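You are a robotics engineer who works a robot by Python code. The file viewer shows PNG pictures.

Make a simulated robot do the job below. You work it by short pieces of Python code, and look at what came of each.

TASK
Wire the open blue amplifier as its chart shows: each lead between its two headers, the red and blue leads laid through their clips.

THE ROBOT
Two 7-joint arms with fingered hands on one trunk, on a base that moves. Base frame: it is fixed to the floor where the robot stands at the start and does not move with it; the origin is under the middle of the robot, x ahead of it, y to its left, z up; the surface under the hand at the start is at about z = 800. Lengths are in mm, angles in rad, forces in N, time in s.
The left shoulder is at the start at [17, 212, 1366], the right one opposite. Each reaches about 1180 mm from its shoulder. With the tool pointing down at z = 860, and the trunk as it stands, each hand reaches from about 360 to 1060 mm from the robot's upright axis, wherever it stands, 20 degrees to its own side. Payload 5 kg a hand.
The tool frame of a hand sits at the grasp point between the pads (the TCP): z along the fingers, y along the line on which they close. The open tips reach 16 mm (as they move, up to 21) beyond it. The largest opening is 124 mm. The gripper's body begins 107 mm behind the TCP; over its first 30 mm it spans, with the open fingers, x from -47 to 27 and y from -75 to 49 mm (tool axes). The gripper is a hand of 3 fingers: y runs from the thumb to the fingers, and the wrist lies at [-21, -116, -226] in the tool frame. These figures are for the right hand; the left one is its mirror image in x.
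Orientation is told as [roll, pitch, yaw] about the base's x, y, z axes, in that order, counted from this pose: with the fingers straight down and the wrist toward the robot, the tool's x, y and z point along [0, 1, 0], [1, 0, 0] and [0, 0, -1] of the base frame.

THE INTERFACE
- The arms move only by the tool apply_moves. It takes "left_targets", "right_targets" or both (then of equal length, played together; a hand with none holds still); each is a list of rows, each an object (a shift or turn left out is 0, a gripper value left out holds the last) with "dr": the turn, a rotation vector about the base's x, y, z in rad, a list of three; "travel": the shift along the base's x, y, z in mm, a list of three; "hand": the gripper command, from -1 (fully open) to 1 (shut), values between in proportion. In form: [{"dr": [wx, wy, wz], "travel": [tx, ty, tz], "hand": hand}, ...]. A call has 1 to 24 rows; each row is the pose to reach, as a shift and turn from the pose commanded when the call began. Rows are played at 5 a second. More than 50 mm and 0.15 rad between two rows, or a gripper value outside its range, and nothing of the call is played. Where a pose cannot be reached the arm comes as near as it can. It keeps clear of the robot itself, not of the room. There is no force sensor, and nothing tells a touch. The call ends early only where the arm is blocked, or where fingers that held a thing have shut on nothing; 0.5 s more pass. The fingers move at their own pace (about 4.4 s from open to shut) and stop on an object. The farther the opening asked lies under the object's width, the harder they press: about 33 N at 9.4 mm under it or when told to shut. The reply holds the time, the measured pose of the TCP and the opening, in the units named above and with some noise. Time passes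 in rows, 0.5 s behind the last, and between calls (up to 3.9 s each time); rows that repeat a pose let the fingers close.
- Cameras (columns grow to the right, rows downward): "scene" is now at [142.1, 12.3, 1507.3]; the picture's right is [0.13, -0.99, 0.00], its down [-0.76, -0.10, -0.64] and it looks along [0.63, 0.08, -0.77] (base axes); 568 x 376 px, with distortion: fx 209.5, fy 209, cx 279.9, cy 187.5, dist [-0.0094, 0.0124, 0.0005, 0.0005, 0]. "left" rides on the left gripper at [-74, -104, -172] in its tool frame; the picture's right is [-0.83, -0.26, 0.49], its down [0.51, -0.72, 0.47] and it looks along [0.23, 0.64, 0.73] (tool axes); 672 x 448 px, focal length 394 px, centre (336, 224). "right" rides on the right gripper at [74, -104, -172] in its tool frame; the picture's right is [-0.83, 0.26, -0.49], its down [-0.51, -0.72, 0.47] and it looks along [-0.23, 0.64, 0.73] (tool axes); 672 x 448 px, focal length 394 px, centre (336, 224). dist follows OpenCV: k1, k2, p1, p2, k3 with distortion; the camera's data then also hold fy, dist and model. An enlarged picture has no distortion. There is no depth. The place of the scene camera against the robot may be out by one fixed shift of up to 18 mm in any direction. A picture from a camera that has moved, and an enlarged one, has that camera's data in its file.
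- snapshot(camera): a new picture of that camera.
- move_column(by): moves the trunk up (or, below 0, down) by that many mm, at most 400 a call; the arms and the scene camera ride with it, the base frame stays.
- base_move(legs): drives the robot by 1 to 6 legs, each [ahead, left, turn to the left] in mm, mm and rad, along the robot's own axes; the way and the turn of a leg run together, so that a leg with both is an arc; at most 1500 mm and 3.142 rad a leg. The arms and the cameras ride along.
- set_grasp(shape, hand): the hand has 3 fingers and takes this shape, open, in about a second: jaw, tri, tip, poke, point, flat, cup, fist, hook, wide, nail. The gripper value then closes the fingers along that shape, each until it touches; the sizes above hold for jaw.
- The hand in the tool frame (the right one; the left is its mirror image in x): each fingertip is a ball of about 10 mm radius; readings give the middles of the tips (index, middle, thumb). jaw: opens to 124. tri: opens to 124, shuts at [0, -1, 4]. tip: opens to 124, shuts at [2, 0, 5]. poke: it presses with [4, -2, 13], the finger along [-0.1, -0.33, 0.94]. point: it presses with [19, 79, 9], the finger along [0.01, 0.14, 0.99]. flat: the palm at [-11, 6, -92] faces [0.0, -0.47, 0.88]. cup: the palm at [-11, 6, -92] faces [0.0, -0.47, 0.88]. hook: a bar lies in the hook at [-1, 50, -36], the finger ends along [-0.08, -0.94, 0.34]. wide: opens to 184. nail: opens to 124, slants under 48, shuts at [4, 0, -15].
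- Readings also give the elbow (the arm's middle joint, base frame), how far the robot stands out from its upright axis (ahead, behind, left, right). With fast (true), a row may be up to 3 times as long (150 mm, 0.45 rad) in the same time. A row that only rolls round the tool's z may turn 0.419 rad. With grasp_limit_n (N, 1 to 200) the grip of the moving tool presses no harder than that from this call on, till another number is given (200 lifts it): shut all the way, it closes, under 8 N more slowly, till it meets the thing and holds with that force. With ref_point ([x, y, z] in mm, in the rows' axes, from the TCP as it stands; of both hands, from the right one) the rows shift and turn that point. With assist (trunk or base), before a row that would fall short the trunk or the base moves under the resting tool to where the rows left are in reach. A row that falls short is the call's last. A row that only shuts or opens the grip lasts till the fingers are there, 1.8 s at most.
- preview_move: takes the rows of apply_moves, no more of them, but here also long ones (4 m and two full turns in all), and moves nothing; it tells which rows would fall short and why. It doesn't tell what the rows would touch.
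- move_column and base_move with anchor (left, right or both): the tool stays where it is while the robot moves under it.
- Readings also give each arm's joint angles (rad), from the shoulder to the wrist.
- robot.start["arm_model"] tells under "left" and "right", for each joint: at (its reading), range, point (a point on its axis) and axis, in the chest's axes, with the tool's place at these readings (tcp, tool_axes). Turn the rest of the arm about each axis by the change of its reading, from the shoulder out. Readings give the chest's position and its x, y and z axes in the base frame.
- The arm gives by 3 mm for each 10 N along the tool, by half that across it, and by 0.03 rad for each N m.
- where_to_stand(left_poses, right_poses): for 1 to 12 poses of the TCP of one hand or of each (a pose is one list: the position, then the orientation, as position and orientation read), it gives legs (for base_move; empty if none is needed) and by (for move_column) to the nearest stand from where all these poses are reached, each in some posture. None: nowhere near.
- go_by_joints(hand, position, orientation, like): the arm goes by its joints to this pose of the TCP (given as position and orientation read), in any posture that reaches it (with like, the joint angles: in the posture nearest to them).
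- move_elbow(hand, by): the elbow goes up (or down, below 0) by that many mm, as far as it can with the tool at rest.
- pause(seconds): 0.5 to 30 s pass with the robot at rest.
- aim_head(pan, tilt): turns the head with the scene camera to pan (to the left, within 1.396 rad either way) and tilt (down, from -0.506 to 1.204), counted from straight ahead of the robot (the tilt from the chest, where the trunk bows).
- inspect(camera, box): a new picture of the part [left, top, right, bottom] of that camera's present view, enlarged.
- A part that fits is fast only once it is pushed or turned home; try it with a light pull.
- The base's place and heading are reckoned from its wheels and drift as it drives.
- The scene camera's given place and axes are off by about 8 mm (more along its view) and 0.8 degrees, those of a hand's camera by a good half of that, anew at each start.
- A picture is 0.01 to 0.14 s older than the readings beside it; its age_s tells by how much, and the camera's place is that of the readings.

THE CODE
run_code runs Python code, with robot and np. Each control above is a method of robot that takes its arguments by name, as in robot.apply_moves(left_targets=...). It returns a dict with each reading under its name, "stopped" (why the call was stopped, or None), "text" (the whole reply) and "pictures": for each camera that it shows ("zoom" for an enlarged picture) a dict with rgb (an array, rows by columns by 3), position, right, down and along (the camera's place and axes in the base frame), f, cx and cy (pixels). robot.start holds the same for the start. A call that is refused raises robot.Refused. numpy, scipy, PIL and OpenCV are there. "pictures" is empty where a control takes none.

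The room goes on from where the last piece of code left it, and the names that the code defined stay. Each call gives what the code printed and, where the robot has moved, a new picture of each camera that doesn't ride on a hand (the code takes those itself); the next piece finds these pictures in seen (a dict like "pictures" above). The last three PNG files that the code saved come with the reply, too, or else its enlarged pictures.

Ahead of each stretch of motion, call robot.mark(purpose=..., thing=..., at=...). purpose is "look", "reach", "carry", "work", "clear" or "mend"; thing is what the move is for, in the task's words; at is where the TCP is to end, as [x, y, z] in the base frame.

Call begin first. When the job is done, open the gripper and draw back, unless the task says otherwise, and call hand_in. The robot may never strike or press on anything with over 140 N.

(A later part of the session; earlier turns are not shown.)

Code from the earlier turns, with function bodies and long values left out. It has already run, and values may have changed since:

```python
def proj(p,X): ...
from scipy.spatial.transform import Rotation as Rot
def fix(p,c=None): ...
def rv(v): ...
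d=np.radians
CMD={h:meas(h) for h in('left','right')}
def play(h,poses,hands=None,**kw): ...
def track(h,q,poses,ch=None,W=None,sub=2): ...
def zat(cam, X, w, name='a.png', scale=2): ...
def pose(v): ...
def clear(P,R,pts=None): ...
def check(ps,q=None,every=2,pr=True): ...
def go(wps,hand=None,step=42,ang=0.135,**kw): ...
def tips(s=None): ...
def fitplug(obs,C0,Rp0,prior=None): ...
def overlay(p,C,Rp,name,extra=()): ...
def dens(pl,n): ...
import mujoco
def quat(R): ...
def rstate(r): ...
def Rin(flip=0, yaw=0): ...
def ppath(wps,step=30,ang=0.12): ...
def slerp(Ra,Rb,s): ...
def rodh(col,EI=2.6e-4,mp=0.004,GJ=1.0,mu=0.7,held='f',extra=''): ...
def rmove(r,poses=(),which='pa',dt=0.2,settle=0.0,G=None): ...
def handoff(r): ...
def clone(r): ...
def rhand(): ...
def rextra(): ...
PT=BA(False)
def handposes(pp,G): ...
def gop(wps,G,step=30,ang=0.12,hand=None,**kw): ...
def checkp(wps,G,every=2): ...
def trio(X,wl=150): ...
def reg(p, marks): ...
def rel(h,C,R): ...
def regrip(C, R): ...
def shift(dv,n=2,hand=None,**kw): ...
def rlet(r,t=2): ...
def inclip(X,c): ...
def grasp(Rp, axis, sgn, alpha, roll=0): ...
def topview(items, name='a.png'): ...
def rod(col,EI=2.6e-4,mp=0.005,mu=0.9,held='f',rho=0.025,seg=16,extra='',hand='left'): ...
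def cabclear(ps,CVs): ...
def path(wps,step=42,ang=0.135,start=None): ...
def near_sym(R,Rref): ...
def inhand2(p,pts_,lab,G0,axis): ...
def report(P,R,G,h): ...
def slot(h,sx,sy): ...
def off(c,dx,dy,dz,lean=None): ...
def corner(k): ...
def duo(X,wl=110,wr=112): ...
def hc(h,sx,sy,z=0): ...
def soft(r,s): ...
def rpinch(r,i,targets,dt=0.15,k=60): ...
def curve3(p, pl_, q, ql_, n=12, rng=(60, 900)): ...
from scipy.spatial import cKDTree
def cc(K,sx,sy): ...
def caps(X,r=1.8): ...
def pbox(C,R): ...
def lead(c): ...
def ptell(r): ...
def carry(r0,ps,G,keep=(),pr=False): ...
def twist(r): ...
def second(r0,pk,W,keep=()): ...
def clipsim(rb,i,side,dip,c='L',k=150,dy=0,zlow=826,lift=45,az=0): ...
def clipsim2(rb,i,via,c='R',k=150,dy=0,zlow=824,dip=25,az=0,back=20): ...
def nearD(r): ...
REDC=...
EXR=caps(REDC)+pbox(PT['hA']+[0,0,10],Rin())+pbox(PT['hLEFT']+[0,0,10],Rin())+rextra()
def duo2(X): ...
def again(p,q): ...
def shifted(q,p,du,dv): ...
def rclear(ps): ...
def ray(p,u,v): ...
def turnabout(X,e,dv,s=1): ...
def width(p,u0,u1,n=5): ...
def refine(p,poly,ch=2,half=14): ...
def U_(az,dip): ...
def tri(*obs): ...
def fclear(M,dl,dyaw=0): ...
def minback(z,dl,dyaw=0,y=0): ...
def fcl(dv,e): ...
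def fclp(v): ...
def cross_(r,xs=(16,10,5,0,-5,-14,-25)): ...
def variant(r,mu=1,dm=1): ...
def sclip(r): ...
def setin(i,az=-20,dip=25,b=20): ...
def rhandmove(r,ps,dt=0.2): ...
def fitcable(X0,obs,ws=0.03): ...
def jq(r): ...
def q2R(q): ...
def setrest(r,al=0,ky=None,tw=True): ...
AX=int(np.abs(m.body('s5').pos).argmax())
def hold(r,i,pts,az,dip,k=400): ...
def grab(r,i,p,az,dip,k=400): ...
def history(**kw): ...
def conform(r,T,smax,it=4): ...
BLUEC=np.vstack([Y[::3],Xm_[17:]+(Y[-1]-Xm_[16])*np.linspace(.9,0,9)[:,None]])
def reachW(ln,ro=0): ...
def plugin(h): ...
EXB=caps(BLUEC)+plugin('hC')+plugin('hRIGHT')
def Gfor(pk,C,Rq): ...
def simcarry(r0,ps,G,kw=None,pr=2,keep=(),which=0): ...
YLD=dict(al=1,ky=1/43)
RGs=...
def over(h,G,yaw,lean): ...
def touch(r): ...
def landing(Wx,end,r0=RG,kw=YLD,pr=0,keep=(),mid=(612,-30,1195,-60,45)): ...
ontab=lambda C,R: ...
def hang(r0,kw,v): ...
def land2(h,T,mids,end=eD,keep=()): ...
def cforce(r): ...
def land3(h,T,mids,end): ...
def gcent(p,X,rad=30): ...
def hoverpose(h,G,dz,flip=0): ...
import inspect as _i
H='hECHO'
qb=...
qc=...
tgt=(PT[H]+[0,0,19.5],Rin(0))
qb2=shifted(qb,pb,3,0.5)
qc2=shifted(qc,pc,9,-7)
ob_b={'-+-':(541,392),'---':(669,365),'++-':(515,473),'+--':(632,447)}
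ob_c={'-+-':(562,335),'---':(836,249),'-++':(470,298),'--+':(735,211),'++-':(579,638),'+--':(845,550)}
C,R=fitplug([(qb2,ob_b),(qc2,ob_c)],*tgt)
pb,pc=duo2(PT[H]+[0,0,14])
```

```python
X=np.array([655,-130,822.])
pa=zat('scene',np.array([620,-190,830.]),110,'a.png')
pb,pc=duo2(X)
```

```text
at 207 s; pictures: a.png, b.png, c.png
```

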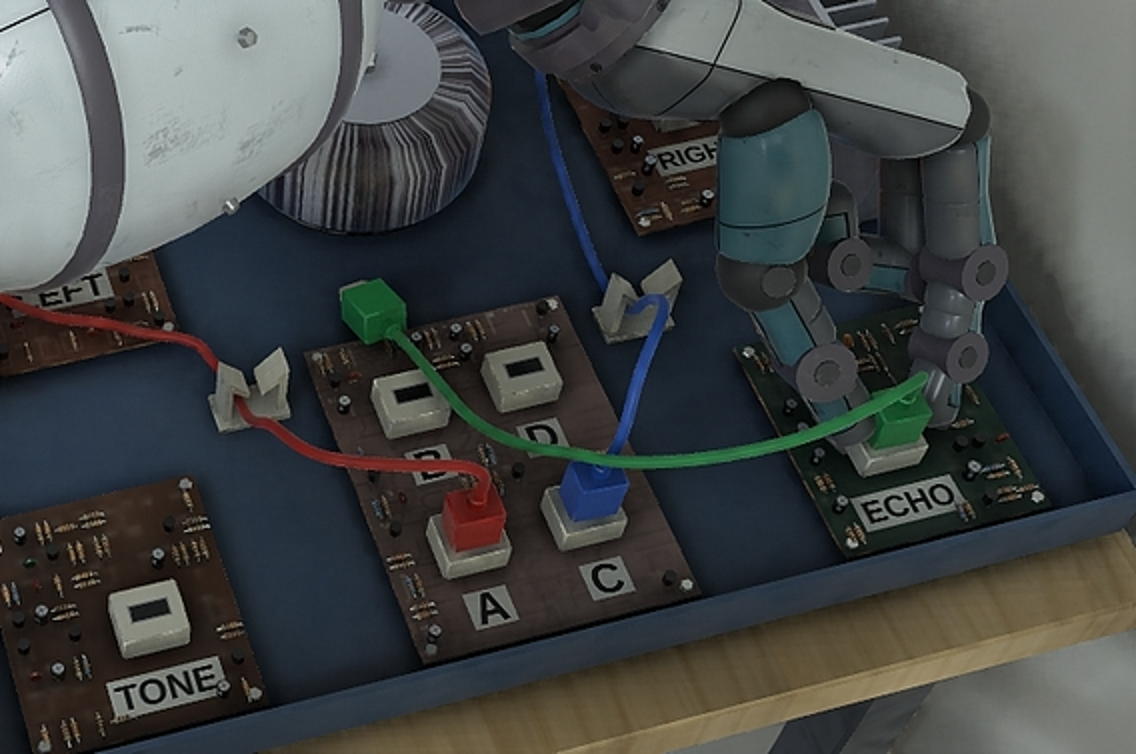

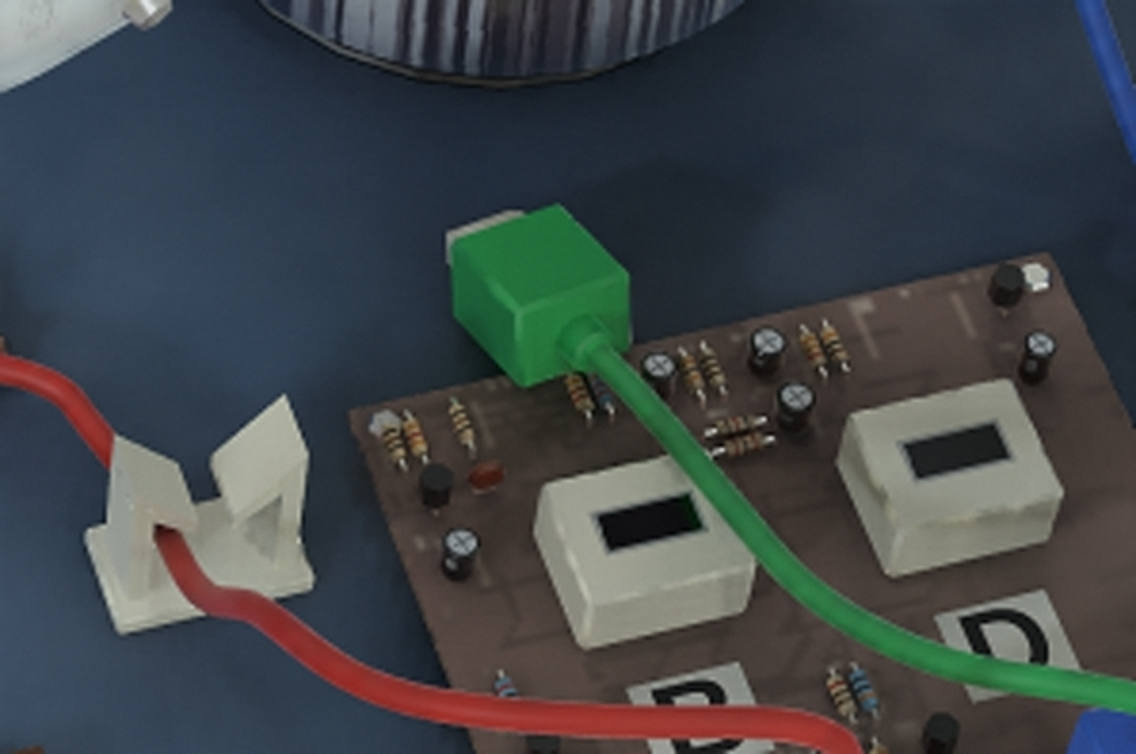

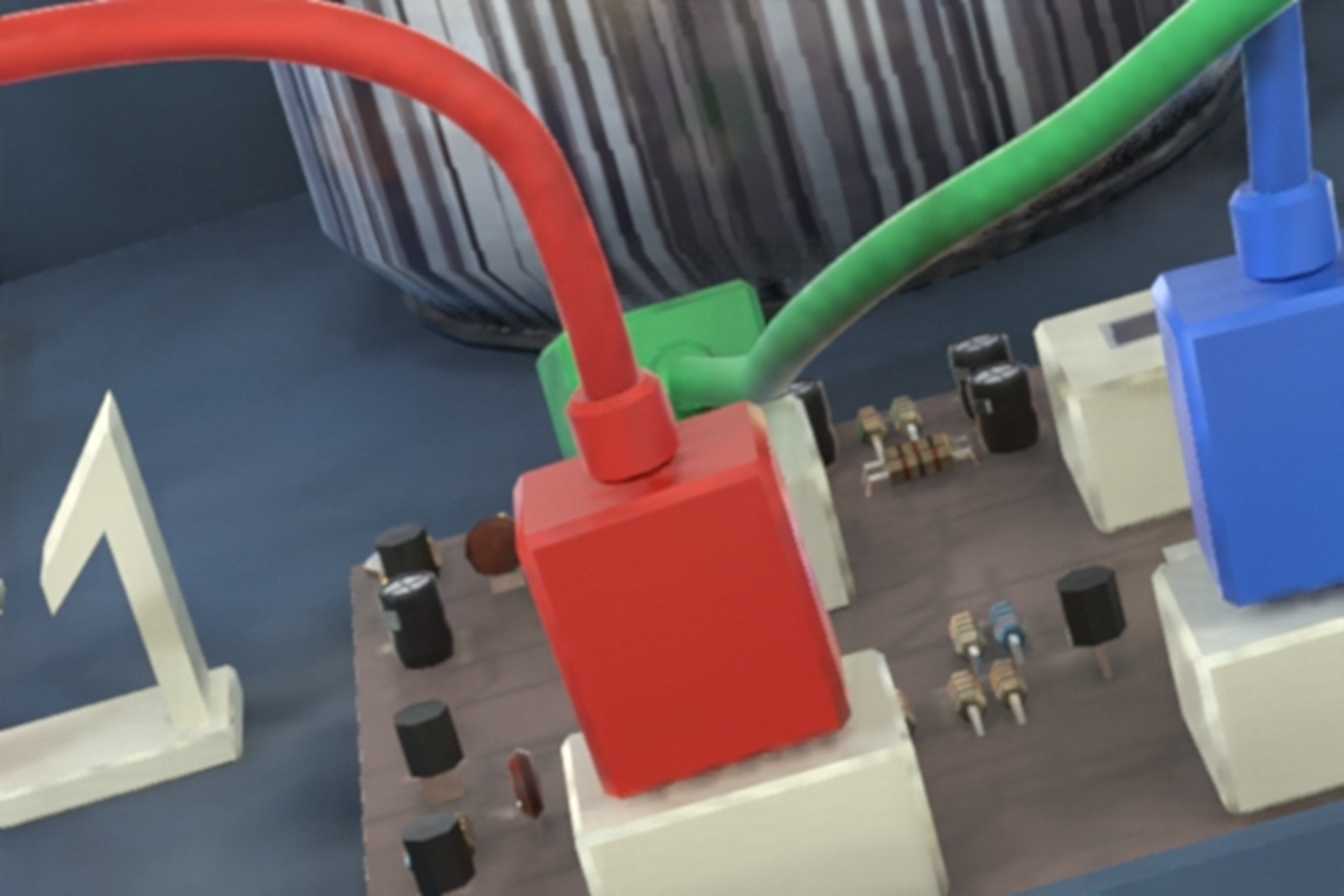

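```python
qb=reg(pb,[(slot('hB',-1,-1),(706,527)),(slot('hB',-1,1),(606,553)),(slot('hB',1,1),(593,514)),(slot('hD',-1,-1),(1013,458)),(slot('hD',-1,1),(915,482)),(slot('hD',1,1),(900,443)),(slot('hD',1,-1),(997,420))])
for k,X in [('D11',hc('hD',1,1)),('D-11',hc('hD',-1,1)),('Dslot',slot('hD',1,1)),('A11',hc('hA',1,1)),('A1-1',hc('hA',1,-1)),('B1-1',hc('hB',1,-1))]: print(k,proj(fix(pc),X)*2)
qc=reg(pc,[(hc('hD',1,1),(1033,322)),(slot('hD',1,1),(1100,323)),(hc('hA',1,1),(560,738)),(hc('hA',1,-1),(882,648)),(hc('hB',1,-1),(797,393))])
R0=rv([0,0,d(10)])@rv([0,d(10),0])
ob_b={'-++':(521,305),'--+':(631,270),'+++':(452,242),'+-+':(559,203),'-+-':(526,390),'---':(634,346),'++-':(455,320)}
ob_c={'+-+':(746,277),'+++':(535,352)}
Cg,Rg=fitplug([(qb,ob_b),(qc,ob_c)],np.array([665,-130,823.]),R0)
print(Cg,Rot.from_matrix(Rg).as_euler('ZYX',degrees=True))
print([ (k,(Cg+Rg@corner(k)).round(1)) for k in ['++-','+--','-+-','---','t+-','t--']])
overlay(qb,Cg,Rg,'a.png');overlay(qc,Cg,Rg,'b.png')
pr=zat('right',np.array([600,-205,860.]),260,'c.png')
```

```text
scene reg [ 0.15 -0.14 -0.22  0.38  0.61 -0.13] res [ 0.82  1.24  0.16 -0.06 -1.62 -0.69  1.23  0.35  0.43 -0.15 -1.02 -0.43
  0.06 -0.32]
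D11 [1020.68  349.91]
D-11 [1054.41  421.47]
Dslot [1084.27  353.65]
A11 [546.39 764.09]
A1-1 [858.67 674.07]
B1-1 [777.56 421.48]
right reg [-1.03  0.85  0.83 -2.81 -0.85  0.73] res [ 2.06  0.13  0.56  1.38  1.74 -0.7  -2.64 -1.05 -1.86  0.69]
fit rms mm 0.76 max 2.47
[ 669.05 -130.53  822.68] [10.02 21.2   1.44]
[('++-', array([ 674.1, -120.6,  813.1])), ('+--', array([ 677. , -137.8,  812.7])), ('-+-', array([ 656.3, -123.8,  820.1])), ('---', array([ 659.2, -140.9,  819.7])), ('t+-', array([ 684.2, -122.6,  814.9])), ('t--', array([ 685.9, -132.7,  814.7]))]
at 207 s; pictures: a.png, b.png, c.png
```

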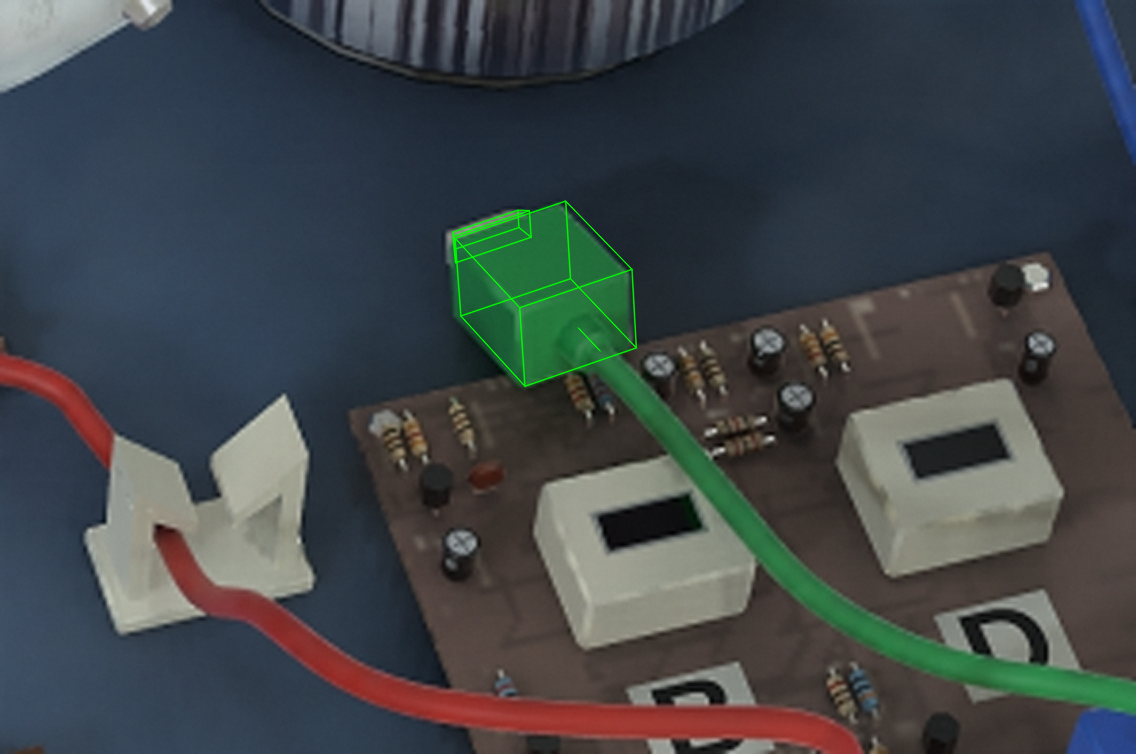

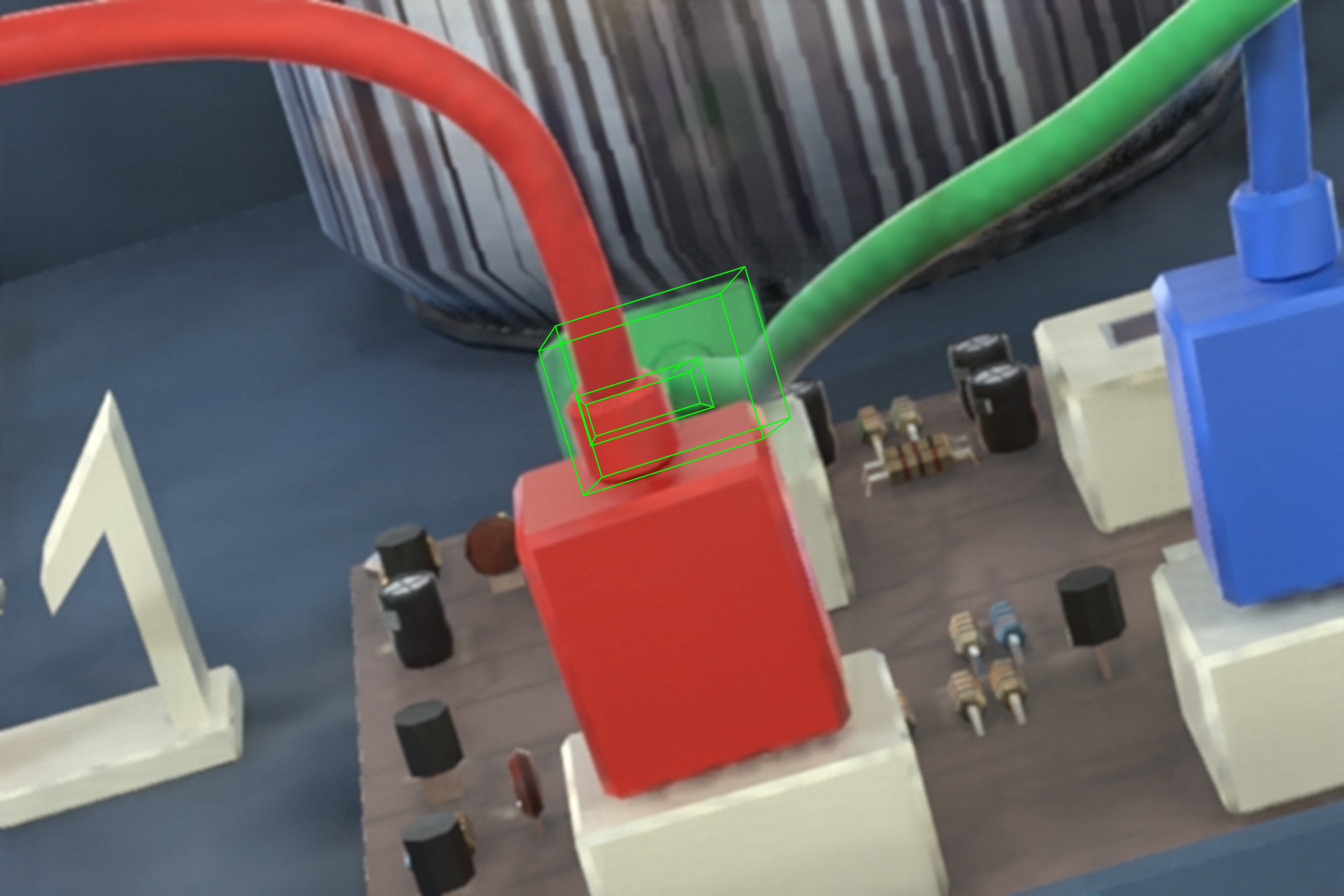

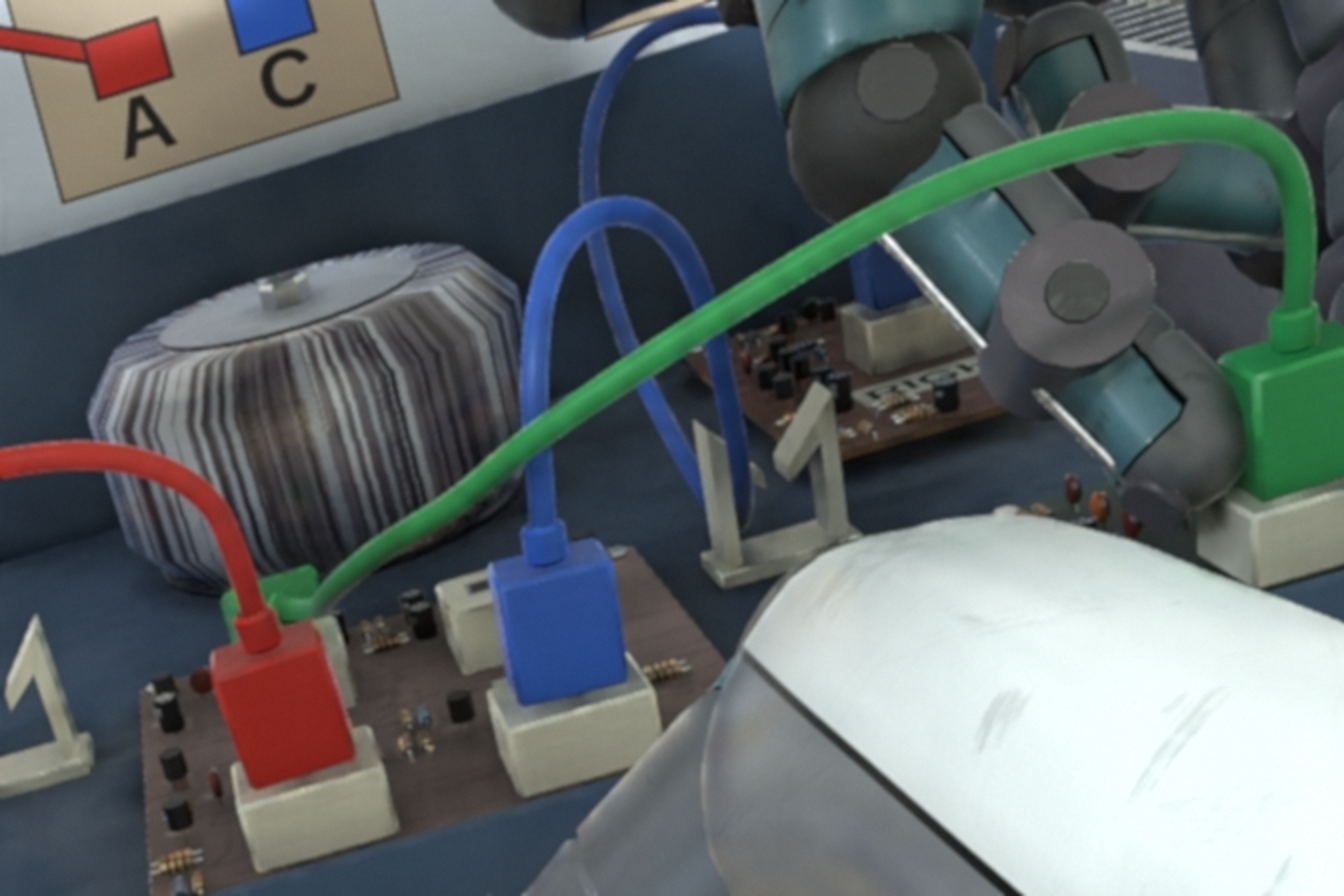

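```python
ob_c={'--+':(746,277),'-++':(535,352)}
Cg,Rg=fitplug([(qb,ob_b),(qc,ob_c)],Cg,Rg)
print(Cg,Rot.from_matrix(Rg).as_euler('ZYX',degrees=True))
print([ (k,(Cg+Rg@corner(k)).round(1)) for k in ['++-','+--','-+-','---','t+-','t--']])
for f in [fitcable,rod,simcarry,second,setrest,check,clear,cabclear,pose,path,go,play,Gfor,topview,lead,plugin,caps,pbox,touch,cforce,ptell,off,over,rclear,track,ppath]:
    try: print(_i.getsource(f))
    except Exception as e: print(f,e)
```

```text
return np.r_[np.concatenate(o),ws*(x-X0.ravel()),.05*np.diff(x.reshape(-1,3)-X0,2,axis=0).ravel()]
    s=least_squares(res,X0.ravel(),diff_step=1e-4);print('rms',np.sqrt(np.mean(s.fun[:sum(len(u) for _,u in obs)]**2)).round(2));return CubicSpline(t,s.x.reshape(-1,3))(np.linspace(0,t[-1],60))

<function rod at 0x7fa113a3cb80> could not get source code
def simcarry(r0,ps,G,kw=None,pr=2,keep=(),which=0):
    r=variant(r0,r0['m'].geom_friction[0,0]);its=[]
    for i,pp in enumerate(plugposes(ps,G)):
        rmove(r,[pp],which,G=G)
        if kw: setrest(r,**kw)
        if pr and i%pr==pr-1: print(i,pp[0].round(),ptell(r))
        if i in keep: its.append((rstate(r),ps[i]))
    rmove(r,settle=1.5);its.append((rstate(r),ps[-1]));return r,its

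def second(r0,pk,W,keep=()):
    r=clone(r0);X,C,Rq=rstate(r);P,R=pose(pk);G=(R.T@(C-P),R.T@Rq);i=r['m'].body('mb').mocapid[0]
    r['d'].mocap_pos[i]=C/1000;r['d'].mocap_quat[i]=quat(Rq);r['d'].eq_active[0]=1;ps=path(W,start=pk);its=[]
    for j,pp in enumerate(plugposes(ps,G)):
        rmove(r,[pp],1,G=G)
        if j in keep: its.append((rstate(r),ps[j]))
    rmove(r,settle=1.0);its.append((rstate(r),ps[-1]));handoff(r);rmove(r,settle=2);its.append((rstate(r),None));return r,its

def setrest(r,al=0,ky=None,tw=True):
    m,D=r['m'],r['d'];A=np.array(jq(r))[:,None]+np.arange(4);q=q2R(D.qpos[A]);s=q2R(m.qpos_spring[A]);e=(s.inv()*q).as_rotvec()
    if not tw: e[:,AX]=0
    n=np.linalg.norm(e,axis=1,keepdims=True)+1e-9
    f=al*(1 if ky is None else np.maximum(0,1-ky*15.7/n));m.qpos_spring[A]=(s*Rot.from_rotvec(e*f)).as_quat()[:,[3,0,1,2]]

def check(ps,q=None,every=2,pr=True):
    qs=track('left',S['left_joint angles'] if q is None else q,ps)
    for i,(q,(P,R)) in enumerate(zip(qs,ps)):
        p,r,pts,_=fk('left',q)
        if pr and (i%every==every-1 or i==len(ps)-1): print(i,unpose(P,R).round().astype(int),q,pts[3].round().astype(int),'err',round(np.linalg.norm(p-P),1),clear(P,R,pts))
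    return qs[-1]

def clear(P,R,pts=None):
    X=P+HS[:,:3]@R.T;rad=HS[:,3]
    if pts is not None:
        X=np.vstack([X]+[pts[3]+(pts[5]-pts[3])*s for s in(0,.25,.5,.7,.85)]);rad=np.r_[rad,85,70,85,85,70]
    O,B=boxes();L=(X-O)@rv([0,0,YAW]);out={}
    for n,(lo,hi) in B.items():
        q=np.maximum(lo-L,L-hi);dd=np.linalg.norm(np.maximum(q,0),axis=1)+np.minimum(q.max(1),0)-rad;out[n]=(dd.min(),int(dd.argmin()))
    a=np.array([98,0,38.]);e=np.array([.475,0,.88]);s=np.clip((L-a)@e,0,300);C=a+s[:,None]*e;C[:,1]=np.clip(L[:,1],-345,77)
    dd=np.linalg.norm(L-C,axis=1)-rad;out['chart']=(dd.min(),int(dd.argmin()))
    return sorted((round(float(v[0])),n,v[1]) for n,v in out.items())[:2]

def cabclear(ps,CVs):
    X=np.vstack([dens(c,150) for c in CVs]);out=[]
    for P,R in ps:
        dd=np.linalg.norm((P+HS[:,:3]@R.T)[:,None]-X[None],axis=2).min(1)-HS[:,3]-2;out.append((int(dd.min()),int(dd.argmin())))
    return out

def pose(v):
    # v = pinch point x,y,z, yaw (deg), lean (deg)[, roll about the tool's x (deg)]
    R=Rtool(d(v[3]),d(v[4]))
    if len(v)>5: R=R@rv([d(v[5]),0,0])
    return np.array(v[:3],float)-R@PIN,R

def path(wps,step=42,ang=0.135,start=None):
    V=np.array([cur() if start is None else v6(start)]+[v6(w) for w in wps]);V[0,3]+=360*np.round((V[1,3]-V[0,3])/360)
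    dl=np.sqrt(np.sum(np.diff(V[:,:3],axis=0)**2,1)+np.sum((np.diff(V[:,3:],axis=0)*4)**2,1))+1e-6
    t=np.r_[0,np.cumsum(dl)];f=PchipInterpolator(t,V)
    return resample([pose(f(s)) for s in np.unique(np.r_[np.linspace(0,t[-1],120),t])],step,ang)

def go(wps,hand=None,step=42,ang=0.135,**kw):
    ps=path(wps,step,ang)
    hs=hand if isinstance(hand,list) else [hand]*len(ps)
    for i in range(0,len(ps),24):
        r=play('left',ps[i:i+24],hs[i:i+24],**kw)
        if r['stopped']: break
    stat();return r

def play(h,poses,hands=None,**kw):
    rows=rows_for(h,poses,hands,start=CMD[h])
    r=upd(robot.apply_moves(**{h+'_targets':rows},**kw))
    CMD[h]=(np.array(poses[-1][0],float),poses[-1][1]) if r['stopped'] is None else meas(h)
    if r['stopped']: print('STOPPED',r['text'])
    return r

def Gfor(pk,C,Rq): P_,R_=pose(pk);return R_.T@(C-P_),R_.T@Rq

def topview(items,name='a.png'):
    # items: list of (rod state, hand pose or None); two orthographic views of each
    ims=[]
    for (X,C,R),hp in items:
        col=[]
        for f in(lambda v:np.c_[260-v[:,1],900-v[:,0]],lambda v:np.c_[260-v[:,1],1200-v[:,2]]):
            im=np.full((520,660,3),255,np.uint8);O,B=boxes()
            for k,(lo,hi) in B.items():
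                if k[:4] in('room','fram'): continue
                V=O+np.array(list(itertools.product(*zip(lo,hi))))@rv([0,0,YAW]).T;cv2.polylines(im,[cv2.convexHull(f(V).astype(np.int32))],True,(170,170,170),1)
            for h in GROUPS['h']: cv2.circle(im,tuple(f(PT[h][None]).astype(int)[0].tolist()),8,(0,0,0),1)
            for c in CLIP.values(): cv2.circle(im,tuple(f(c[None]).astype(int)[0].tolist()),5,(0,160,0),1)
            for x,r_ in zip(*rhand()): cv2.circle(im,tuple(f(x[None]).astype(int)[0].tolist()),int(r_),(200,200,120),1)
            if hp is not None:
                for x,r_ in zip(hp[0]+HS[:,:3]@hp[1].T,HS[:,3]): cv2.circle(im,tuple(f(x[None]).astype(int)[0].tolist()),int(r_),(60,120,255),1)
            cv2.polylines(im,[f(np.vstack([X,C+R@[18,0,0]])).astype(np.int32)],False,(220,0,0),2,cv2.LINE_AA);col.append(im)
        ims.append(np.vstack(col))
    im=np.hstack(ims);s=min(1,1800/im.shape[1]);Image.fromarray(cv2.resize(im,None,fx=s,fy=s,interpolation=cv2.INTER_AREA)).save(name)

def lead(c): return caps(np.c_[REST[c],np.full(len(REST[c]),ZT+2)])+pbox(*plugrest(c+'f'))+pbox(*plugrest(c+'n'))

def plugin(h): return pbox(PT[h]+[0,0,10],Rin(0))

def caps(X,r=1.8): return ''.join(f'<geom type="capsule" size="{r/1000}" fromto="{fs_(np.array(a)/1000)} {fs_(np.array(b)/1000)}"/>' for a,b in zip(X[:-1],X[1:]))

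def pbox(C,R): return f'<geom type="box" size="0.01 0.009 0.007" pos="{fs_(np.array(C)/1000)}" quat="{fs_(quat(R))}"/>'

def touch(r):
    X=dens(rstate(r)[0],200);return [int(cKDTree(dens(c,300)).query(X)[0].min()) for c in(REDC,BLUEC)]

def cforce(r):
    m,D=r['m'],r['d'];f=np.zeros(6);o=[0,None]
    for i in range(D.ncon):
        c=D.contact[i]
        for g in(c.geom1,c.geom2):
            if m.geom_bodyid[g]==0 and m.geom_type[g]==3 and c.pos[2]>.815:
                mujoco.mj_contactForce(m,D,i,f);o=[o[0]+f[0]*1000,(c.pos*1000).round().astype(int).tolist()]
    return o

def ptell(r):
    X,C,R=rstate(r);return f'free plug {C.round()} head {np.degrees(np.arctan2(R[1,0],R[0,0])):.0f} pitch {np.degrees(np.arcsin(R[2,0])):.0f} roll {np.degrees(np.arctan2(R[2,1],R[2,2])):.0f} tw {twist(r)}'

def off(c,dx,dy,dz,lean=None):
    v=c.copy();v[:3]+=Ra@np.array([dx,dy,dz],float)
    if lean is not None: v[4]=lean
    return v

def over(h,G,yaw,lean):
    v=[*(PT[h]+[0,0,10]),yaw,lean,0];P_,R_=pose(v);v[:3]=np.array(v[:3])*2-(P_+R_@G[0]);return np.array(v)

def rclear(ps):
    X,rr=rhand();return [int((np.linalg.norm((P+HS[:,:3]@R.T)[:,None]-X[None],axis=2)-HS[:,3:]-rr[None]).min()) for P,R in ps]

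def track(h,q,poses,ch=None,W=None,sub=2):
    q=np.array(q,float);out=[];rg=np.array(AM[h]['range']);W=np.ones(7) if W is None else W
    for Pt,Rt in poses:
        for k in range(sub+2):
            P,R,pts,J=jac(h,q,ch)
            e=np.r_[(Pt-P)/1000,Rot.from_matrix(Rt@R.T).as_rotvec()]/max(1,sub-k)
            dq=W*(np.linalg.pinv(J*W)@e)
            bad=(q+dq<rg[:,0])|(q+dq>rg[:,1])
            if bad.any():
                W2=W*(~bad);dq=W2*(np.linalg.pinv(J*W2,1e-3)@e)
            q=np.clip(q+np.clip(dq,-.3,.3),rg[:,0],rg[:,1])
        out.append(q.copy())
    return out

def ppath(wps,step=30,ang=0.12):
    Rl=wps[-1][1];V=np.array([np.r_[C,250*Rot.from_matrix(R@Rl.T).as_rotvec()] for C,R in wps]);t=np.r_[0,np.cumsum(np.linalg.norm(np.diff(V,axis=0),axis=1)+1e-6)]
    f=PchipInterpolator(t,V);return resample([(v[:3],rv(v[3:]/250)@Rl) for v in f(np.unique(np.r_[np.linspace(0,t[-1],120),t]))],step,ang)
at 207 s; pictures: none, as the robot has not moved
```

```python
print(Cg,Rot.from_matrix(Rg).as_euler('ZYX',degrees=True))
print([ (k,(Cg+Rg@corner(k)).round(1)) for k in ['++-','+--','-+-','---','t+-','t--']])
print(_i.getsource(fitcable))
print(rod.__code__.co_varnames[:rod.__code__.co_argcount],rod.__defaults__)
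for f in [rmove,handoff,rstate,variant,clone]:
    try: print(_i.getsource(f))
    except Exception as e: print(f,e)
print(type(RGs), (list(RGs.keys()) if isinstance(RGs,dict) else len(RGs)), YLD)
```

```text
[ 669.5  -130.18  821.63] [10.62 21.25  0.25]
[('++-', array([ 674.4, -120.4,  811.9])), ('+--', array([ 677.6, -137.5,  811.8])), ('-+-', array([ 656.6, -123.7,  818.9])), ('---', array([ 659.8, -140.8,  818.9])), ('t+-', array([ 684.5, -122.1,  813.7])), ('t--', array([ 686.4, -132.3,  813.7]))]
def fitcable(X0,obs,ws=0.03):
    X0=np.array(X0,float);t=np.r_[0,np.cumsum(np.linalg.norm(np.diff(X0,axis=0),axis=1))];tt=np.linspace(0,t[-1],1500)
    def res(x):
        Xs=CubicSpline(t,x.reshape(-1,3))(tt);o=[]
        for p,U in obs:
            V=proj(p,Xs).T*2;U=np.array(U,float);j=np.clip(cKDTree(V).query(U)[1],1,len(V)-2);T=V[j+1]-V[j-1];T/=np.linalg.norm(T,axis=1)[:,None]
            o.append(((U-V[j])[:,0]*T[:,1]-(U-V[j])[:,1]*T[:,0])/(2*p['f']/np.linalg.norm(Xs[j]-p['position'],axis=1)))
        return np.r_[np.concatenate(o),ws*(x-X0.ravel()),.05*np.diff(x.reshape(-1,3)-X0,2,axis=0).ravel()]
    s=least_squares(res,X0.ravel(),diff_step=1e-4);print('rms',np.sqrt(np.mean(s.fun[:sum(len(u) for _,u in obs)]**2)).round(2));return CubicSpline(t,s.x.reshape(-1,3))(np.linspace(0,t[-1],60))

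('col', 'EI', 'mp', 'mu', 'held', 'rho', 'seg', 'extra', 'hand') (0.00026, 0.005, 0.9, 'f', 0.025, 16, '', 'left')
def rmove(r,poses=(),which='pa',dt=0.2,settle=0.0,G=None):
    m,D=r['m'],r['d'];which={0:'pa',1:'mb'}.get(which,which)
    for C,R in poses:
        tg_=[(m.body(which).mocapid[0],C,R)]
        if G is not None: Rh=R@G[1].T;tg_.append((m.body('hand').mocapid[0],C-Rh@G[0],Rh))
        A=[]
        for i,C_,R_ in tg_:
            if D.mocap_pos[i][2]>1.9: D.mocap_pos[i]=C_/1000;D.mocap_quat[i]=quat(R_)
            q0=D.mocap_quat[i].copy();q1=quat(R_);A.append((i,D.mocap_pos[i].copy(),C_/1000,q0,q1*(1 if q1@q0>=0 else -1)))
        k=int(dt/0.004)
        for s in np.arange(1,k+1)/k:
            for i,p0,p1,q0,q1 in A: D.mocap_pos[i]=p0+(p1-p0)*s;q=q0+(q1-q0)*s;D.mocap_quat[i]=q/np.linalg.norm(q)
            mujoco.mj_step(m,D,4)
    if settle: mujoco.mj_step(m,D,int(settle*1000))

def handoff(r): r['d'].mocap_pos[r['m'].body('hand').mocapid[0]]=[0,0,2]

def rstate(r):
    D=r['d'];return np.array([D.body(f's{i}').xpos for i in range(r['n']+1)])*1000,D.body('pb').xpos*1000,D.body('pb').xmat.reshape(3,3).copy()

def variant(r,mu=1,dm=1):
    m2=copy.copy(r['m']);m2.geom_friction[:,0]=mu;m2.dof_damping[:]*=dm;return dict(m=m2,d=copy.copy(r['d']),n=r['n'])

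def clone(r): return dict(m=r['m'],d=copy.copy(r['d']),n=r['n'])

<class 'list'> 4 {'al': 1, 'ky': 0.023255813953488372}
at 207 s; pictures: none, as the robot has not moved
```

```python
qa=reg(pa,[('hB',(412,394)),('hD',(524,367)),('hTONE',(149,609))])
qr=reg(pr,[(hc('hC',-1,1),(513,737)),(hc('hC',-1,-1),(657,689)),(hc('hECHO',-1,1),(1258,515)),(hc('hA',1,-1),(370,725)),(hc('hD',1,1),(434,583))])
Ua=[(400,338),(430,372),(465,412),(500,436),(550,451),(600,459),(660,462),(720,457),(780,447),(830,428),(880,405),(915,384)]
Ur=[(335,583),(370,555),(440,515),(500,465),(560,420),(640,365),(720,315),(800,265),(880,218),(960,178),(1060,147),(1160,125),(1230,127),(1280,155),(1297,220),(1299,280)]
E0=PT['hECHO']+[0,0,26];B0=Cg+Rg@[-16,0,0]
X0=[E0,E0+[-1,0,18],[568,-283,888],[564,-255,892],[562,-220,883],[562,-180,868],[575,-152,852],[605,-142,838],[630,-138,833],B0]
GRC=fitcable(X0,[(qa,Ua),(qr,Ur)])
print(GRC[::4].round(1),np.linalg.norm(np.diff(GRC,axis=0),axis=1).sum())
print(cKDTree(dens(BLUEC,300)).query(GRC)[0].min())
print(np.array(BLUEC)[::4].round());print(np.array(REDC)[::4].round())
print([type(x) for x in RGs]); print(rstate(RGs[0] if isinstance(RGs[0],dict) else RGs[0][0])[0].round())
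```

```text
scene reg [ 0.2  -0.13 -0.02  0.41  0.53 -0.22] res [ 0.13 -0.58 -0.08  0.13  0.17  0.28]
right reg [-1.35  0.96  0.53 -1.87 -0.76  0.91] res [-1.64 -2.45 -1.03  0.65  0.52  0.63 -0.34  0.41  2.19  1.49]
rms 0.21
[[ 570.4 -294.   854.6]
 [ 565.2 -291.1  872. ]
 [ 557.2 -282.   884.4]
 [ 549.9 -264.2  890.8]
 [ 544.9 -245.6  892.8]
 [ 542.7 -230.8  891.7]
 [ 543.5 -216.7  888.2]
 [ 547.5 -201.4  882.7]
 [ 554.7 -185.8  875.4]
 [ 564.8 -171.   866.7]
 [ 576.9 -158.   858. ]
 [ 590.4 -147.9  850.7]
 [ 606.1 -141.8  843.6]
 [ 624.5 -139.4  835.8]
 [ 643.3 -137.3  828.7]] 271.7003076937681
7.260689443631581
[[ 567. -179.  859.]
 [ 587. -195.  892.]
 [ 625. -219.  862.]
 [ 653. -221.  823.]
 [ 696. -219.  831.]
 [ 745. -219.  861.]
 [ 752. -255.  898.]
 [ 740. -284.  853.]]
[[ 566. -133.  850.]
 [ 573.  -82.  885.]
 [ 638.  -69.  828.]
 [ 690.    3.  841.]
 [ 732.  -13.  868.]]
[<class 'tuple'>, <class 'tuple'>, <class 'tuple'>, <class 'tuple'>]
[[826. 151. 806.]
 [810. 151. 806.]
 [794. 152. 806.]
 [778. 153. 806.]
 [762. 152. 806.]
 [746. 151. 806.]
 [730. 149. 806.]
 [714. 147. 806.]
 [698. 145. 806.]
 [683. 144. 806.]
 [667. 144. 806.]
 [651. 143. 806.]
 [635. 140. 806.]
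 [619. 140. 806.]
 [603. 141. 806.]
 [587. 144. 806.]
 [572. 145. 806.]
 [556. 145. 806.]]
at 207 s; pictures: none, as the robot has not moved
```

```python
import types
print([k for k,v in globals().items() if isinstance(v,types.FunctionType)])
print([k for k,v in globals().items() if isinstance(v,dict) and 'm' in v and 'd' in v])
for x in RGs: print([type(y) for y in x], rstate(x[0])[0][[0,-1]].round())
```

```text
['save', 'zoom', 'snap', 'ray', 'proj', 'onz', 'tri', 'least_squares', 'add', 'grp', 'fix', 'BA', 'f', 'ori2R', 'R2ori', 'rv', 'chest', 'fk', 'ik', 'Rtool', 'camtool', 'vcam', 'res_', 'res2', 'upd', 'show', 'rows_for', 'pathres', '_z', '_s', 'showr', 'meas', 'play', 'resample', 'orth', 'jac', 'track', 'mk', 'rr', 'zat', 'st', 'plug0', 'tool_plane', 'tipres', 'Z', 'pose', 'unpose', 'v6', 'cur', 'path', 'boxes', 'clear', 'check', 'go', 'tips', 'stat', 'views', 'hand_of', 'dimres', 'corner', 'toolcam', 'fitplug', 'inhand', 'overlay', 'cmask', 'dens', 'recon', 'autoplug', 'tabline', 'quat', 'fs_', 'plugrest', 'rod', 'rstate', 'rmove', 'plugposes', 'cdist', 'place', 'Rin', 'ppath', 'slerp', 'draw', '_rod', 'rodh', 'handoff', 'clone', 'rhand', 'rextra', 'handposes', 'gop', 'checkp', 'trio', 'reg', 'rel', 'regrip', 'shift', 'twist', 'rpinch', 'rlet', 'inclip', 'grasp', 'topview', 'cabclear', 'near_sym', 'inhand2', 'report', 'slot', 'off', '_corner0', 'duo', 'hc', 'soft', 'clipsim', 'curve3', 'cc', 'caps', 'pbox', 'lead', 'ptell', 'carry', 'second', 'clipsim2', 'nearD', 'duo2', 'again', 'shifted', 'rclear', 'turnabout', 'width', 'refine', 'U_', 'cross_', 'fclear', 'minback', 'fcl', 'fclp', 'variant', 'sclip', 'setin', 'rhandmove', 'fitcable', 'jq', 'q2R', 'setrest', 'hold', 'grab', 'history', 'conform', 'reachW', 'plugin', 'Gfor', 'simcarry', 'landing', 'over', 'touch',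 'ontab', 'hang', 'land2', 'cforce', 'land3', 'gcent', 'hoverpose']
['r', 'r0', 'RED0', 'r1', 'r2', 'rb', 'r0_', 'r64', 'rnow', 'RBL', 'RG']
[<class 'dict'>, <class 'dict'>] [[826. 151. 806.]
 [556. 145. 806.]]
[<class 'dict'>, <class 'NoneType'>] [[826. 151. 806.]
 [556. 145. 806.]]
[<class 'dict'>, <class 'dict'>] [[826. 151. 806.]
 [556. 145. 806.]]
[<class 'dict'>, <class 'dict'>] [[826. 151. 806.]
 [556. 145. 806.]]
at 207 s; pictures: none, as the robot has not moved
```

```python
def shape(r,Ca,Ra_,T,Rb,frac=1):
    m,D=r['m'],r['d'];i=m.body('pa').mocapid[0];D.mocap_pos[i]=Ca/1000;D.mocap_quat[i]=quat(Ra_);D.eq_active[0]=0;handoff(r)
    J=[j for j in range(m.njnt) if m.jnt_type[j]==1];A=[m.jnt_qposadr[j] for j in J];D.qvel[:]=0
    T=dens(T,600);sT=np.r_[0,np.cumsum(np.linalg.norm(np.diff(T,axis=0),axis=1))];n=r['n']
    N=np.array([T[np.abs(sT-s).argmin()] for s in np.linspace(0,sT[-1],n+1)]);U=np.vstack([np.diff(N,axis=0),Rb[:,0]]);U/=np.linalg.norm(U,axis=1)[:,None]
    tw=0
    for it in range(2):
        for a in A: D.qpos[a:a+4]=[1,0,0,0]
        for j,a,u in zip(J,A,U):
            mujoco.mj_kinematics(m,D);M=D.xmat[m.jnt_bodyid[j]].reshape(3,3);v=M.T@u;ax=np.cross([1,0,0],v);ax*=np.arccos(np.clip(v[0],-1,1))/(np.linalg.norm(ax)+1e-12)
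            D.qpos[a:a+4]=quat(rv(ax)@rv([tw/len(A),0,0]))
        mujoco.mj_forward(m,D)
        if it==0: tw=Rot.from_matrix(rstate(r)[2].T@Rb).as_rotvec()[0]
    for a in A: m.qpos_spring[a:a+4]=quat(rv(q2R(D.qpos[None,a:a+4]).as_rotvec()[0]*frac))
    print('twist',np.degrees(tw).round(),len(A),n,rstate(r)[1]);return r
print(EXR[:100],len(EXR),len(EXB))
rg=variant(RGs[0][0],0.9)
Ce=PT['hECHO']+[0,0,10]
rg=shape(rg,Ce,Rin(0),GRC,Rg)
rmove(rg,settle=2);print(ptell(rg));print(rstate(rg)[0].round())
```

```text
<geom type="capsule" size="0.0018" fromto="0.566000 -0.133000 0.850000 0.566000 -0.130000 0.868000"/ 3083 3068
twist 1.0 18 17 [725.14 -11.7  840.49]
free plug [656. -90. 760.] head 64 pitch -89 roll 70 tw 389
[[ 571. -295.  854.]
 [ 574. -281.  845.]
 [ 580. -268.  839.]
 [ 587. -255.  832.]
 [ 594. -242.  826.]
 [ 601. -229.  820.]
 [ 608. -216.  814.]
 [ 614. -202.  809.]
 [ 618. -190.  800.]
 [ 624. -175.  798.]
 [ 628. -162.  789.]
 [ 630. -157.  775.]
 [ 636. -143.  769.]
 [ 641. -128.  769.]
 [ 647. -115.  776.]
 [ 649. -109.  791.]
 [ 655.  -94.  789.]
 [ 656.  -90.  774.]]
at 207 s; pictures: none, as the robot has not moved
```

```python
m=rg['m'];print(AX)
for nme in ['pa','s0','s1','s2','s16','s17','pb']: 
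    b=m.body(nme);print(nme,b.id,b.parentid,b.pos,b.quat,b.jntnum)
```

```text
0
pa 2 [0] [0.84 0.15 0.81] [1.   0.   0.   0.02] [0]
s0 4 [3] [-0.01 -0.    0.  ] [1. 0. 0. 0.] [1]
s1 5 [4] [-0.02  0.    0.  ] [1. 0. 0. 0.] [1]
s2 6 [5] [-0.02  0.    0.  ] [1. 0. 0. 0.] [1]
s16 20 [19] [-0.02  0.    0.  ] [1. 0. 0. 0.] [1]
s17 21 [20] [-0.02  0.    0.  ] [1. 0. 0. 0.] [1]
pb 22 [21] [-0.01 -0.    0.  ] [-0.01  0.    0.    1.  ] [0]
at 207 s; pictures: none, as the robot has not moved
```

```python
def shape(r,Ca,Ra_,T,Rb,frac=1):
    m,D=r['m'],r['d'];i=m.body('pa').mocapid[0];D.mocap_pos[i]=Ca/1000;D.mocap_quat[i]=quat(Ra_);D.eq_active[0]=0;handoff(r)
    J=[j for j in range(m.njnt) if m.jnt_type[j]==1];A=[m.jnt_qposadr[j] for j in J];D.qvel[:]=0
    for j in range(m.njnt):
        if m.jnt_type[j]==0: a=m.jnt_qposadr[j];D.qpos[a:a+3]=Ca/1000;D.qpos[a+3:a+7]=quat(Ra_)
    T=dens(T,600);sT=np.r_[0,np.cumsum(np.linalg.norm(np.diff(T,axis=0),axis=1))];n=r['n']
    N=np.array([T[np.abs(sT-s).argmin()] for s in np.linspace(0,sT[-1],n+1)]);U=np.vstack([np.diff(N,axis=0),Rb[:,0]]);U/=np.linalg.norm(U,axis=1)[:,None]
    tw=0
    for it in range(2):
        for a in A: D.qpos[a:a+4]=[1,0,0,0]
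        for j,a,u in zip(J,A,U):
            b=m.jnt_bodyid[j];e=m.body_pos[b+1]/np.linalg.norm(m.body_pos[b+1])
            mujoco.mj_kinematics(m,D);M=D.xmat[b].reshape(3,3);v=M.T@u;ax=np.cross(e,v);ax*=np.arccos(np.clip(v@e,-1,1))/(np.linalg.norm(ax)+1e-12)
            D.qpos[a:a+4]=quat(rv(ax)@rv(e*tw/len(A)))
        mujoco.mj_forward(m,D)
        if it==0: tw=Rot.from_matrix(rstate(r)[2].T@Rb).as_rotvec()[0]
    for a in A: m.qpos_spring[a:a+4]=quat(rv(q2R(D.qpos[None,a:a+4]).as_rotvec()[0]*frac))
    print('twist',np.degrees(tw).round(),len(A),n,rstate(r)[1]);return r
RGv=[]
for fr in (1,0.7,0.4,0.2):
    rg=shape(variant(RGs[0][0],0.9),Ce,Rin(0),GRC,Rg,fr)
    rmove(rg,settle=2);print(fr,ptell(rg),cKDTree(dens(GRC,300)).query(rstate(rg)[0])[0].round(),cforce(rg));RGv.append(rg)
```

```text
twist -28.0 18 17 [ 668.95 -131.97  819.19]
1 free plug [ 671. -133.  822.] head 11 pitch -15 roll 2 tw 16 [ 1.  1.  3.  5.  8. 11. 13. 14. 14. 14. 13. 12. 10.  8.  6.  4.  2.  2.] [0, None]
twist -28.0 18 17 [ 668.95 -131.97  819.19]
0.7 free plug [ 670. -132.  822.] head 12 pitch -13 roll 2 tw 20 [ 1.  0.  2.  3.  5.  7.  8. 10. 12. 12. 13. 12. 11. 10.  7.  5.  2.  1.] [0, None]
twist -28.0 18 17 [ 668.95 -131.97  819.19]
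0.4 free plug [ 670. -131.  822.] head 12 pitch -15 roll 3 tw 26 [1. 1. 4. 5. 4. 4. 3. 2. 3. 5. 6. 7. 6. 6. 4. 3. 1. 1.] [0, None]
twist -28.0 18 17 [ 668.95 -131.97  819.19]
0.2 free plug [ 670. -131.  822.] head 12 pitch -17 roll 3 tw 33 [ 1.  2.  6.  8. 10. 10. 11.  9.  8.  6.  4.  3.  3.  1.  2.  1.  2.  1.] [0, None]
at 207 s; pictures: none, as the robot has not moved
```

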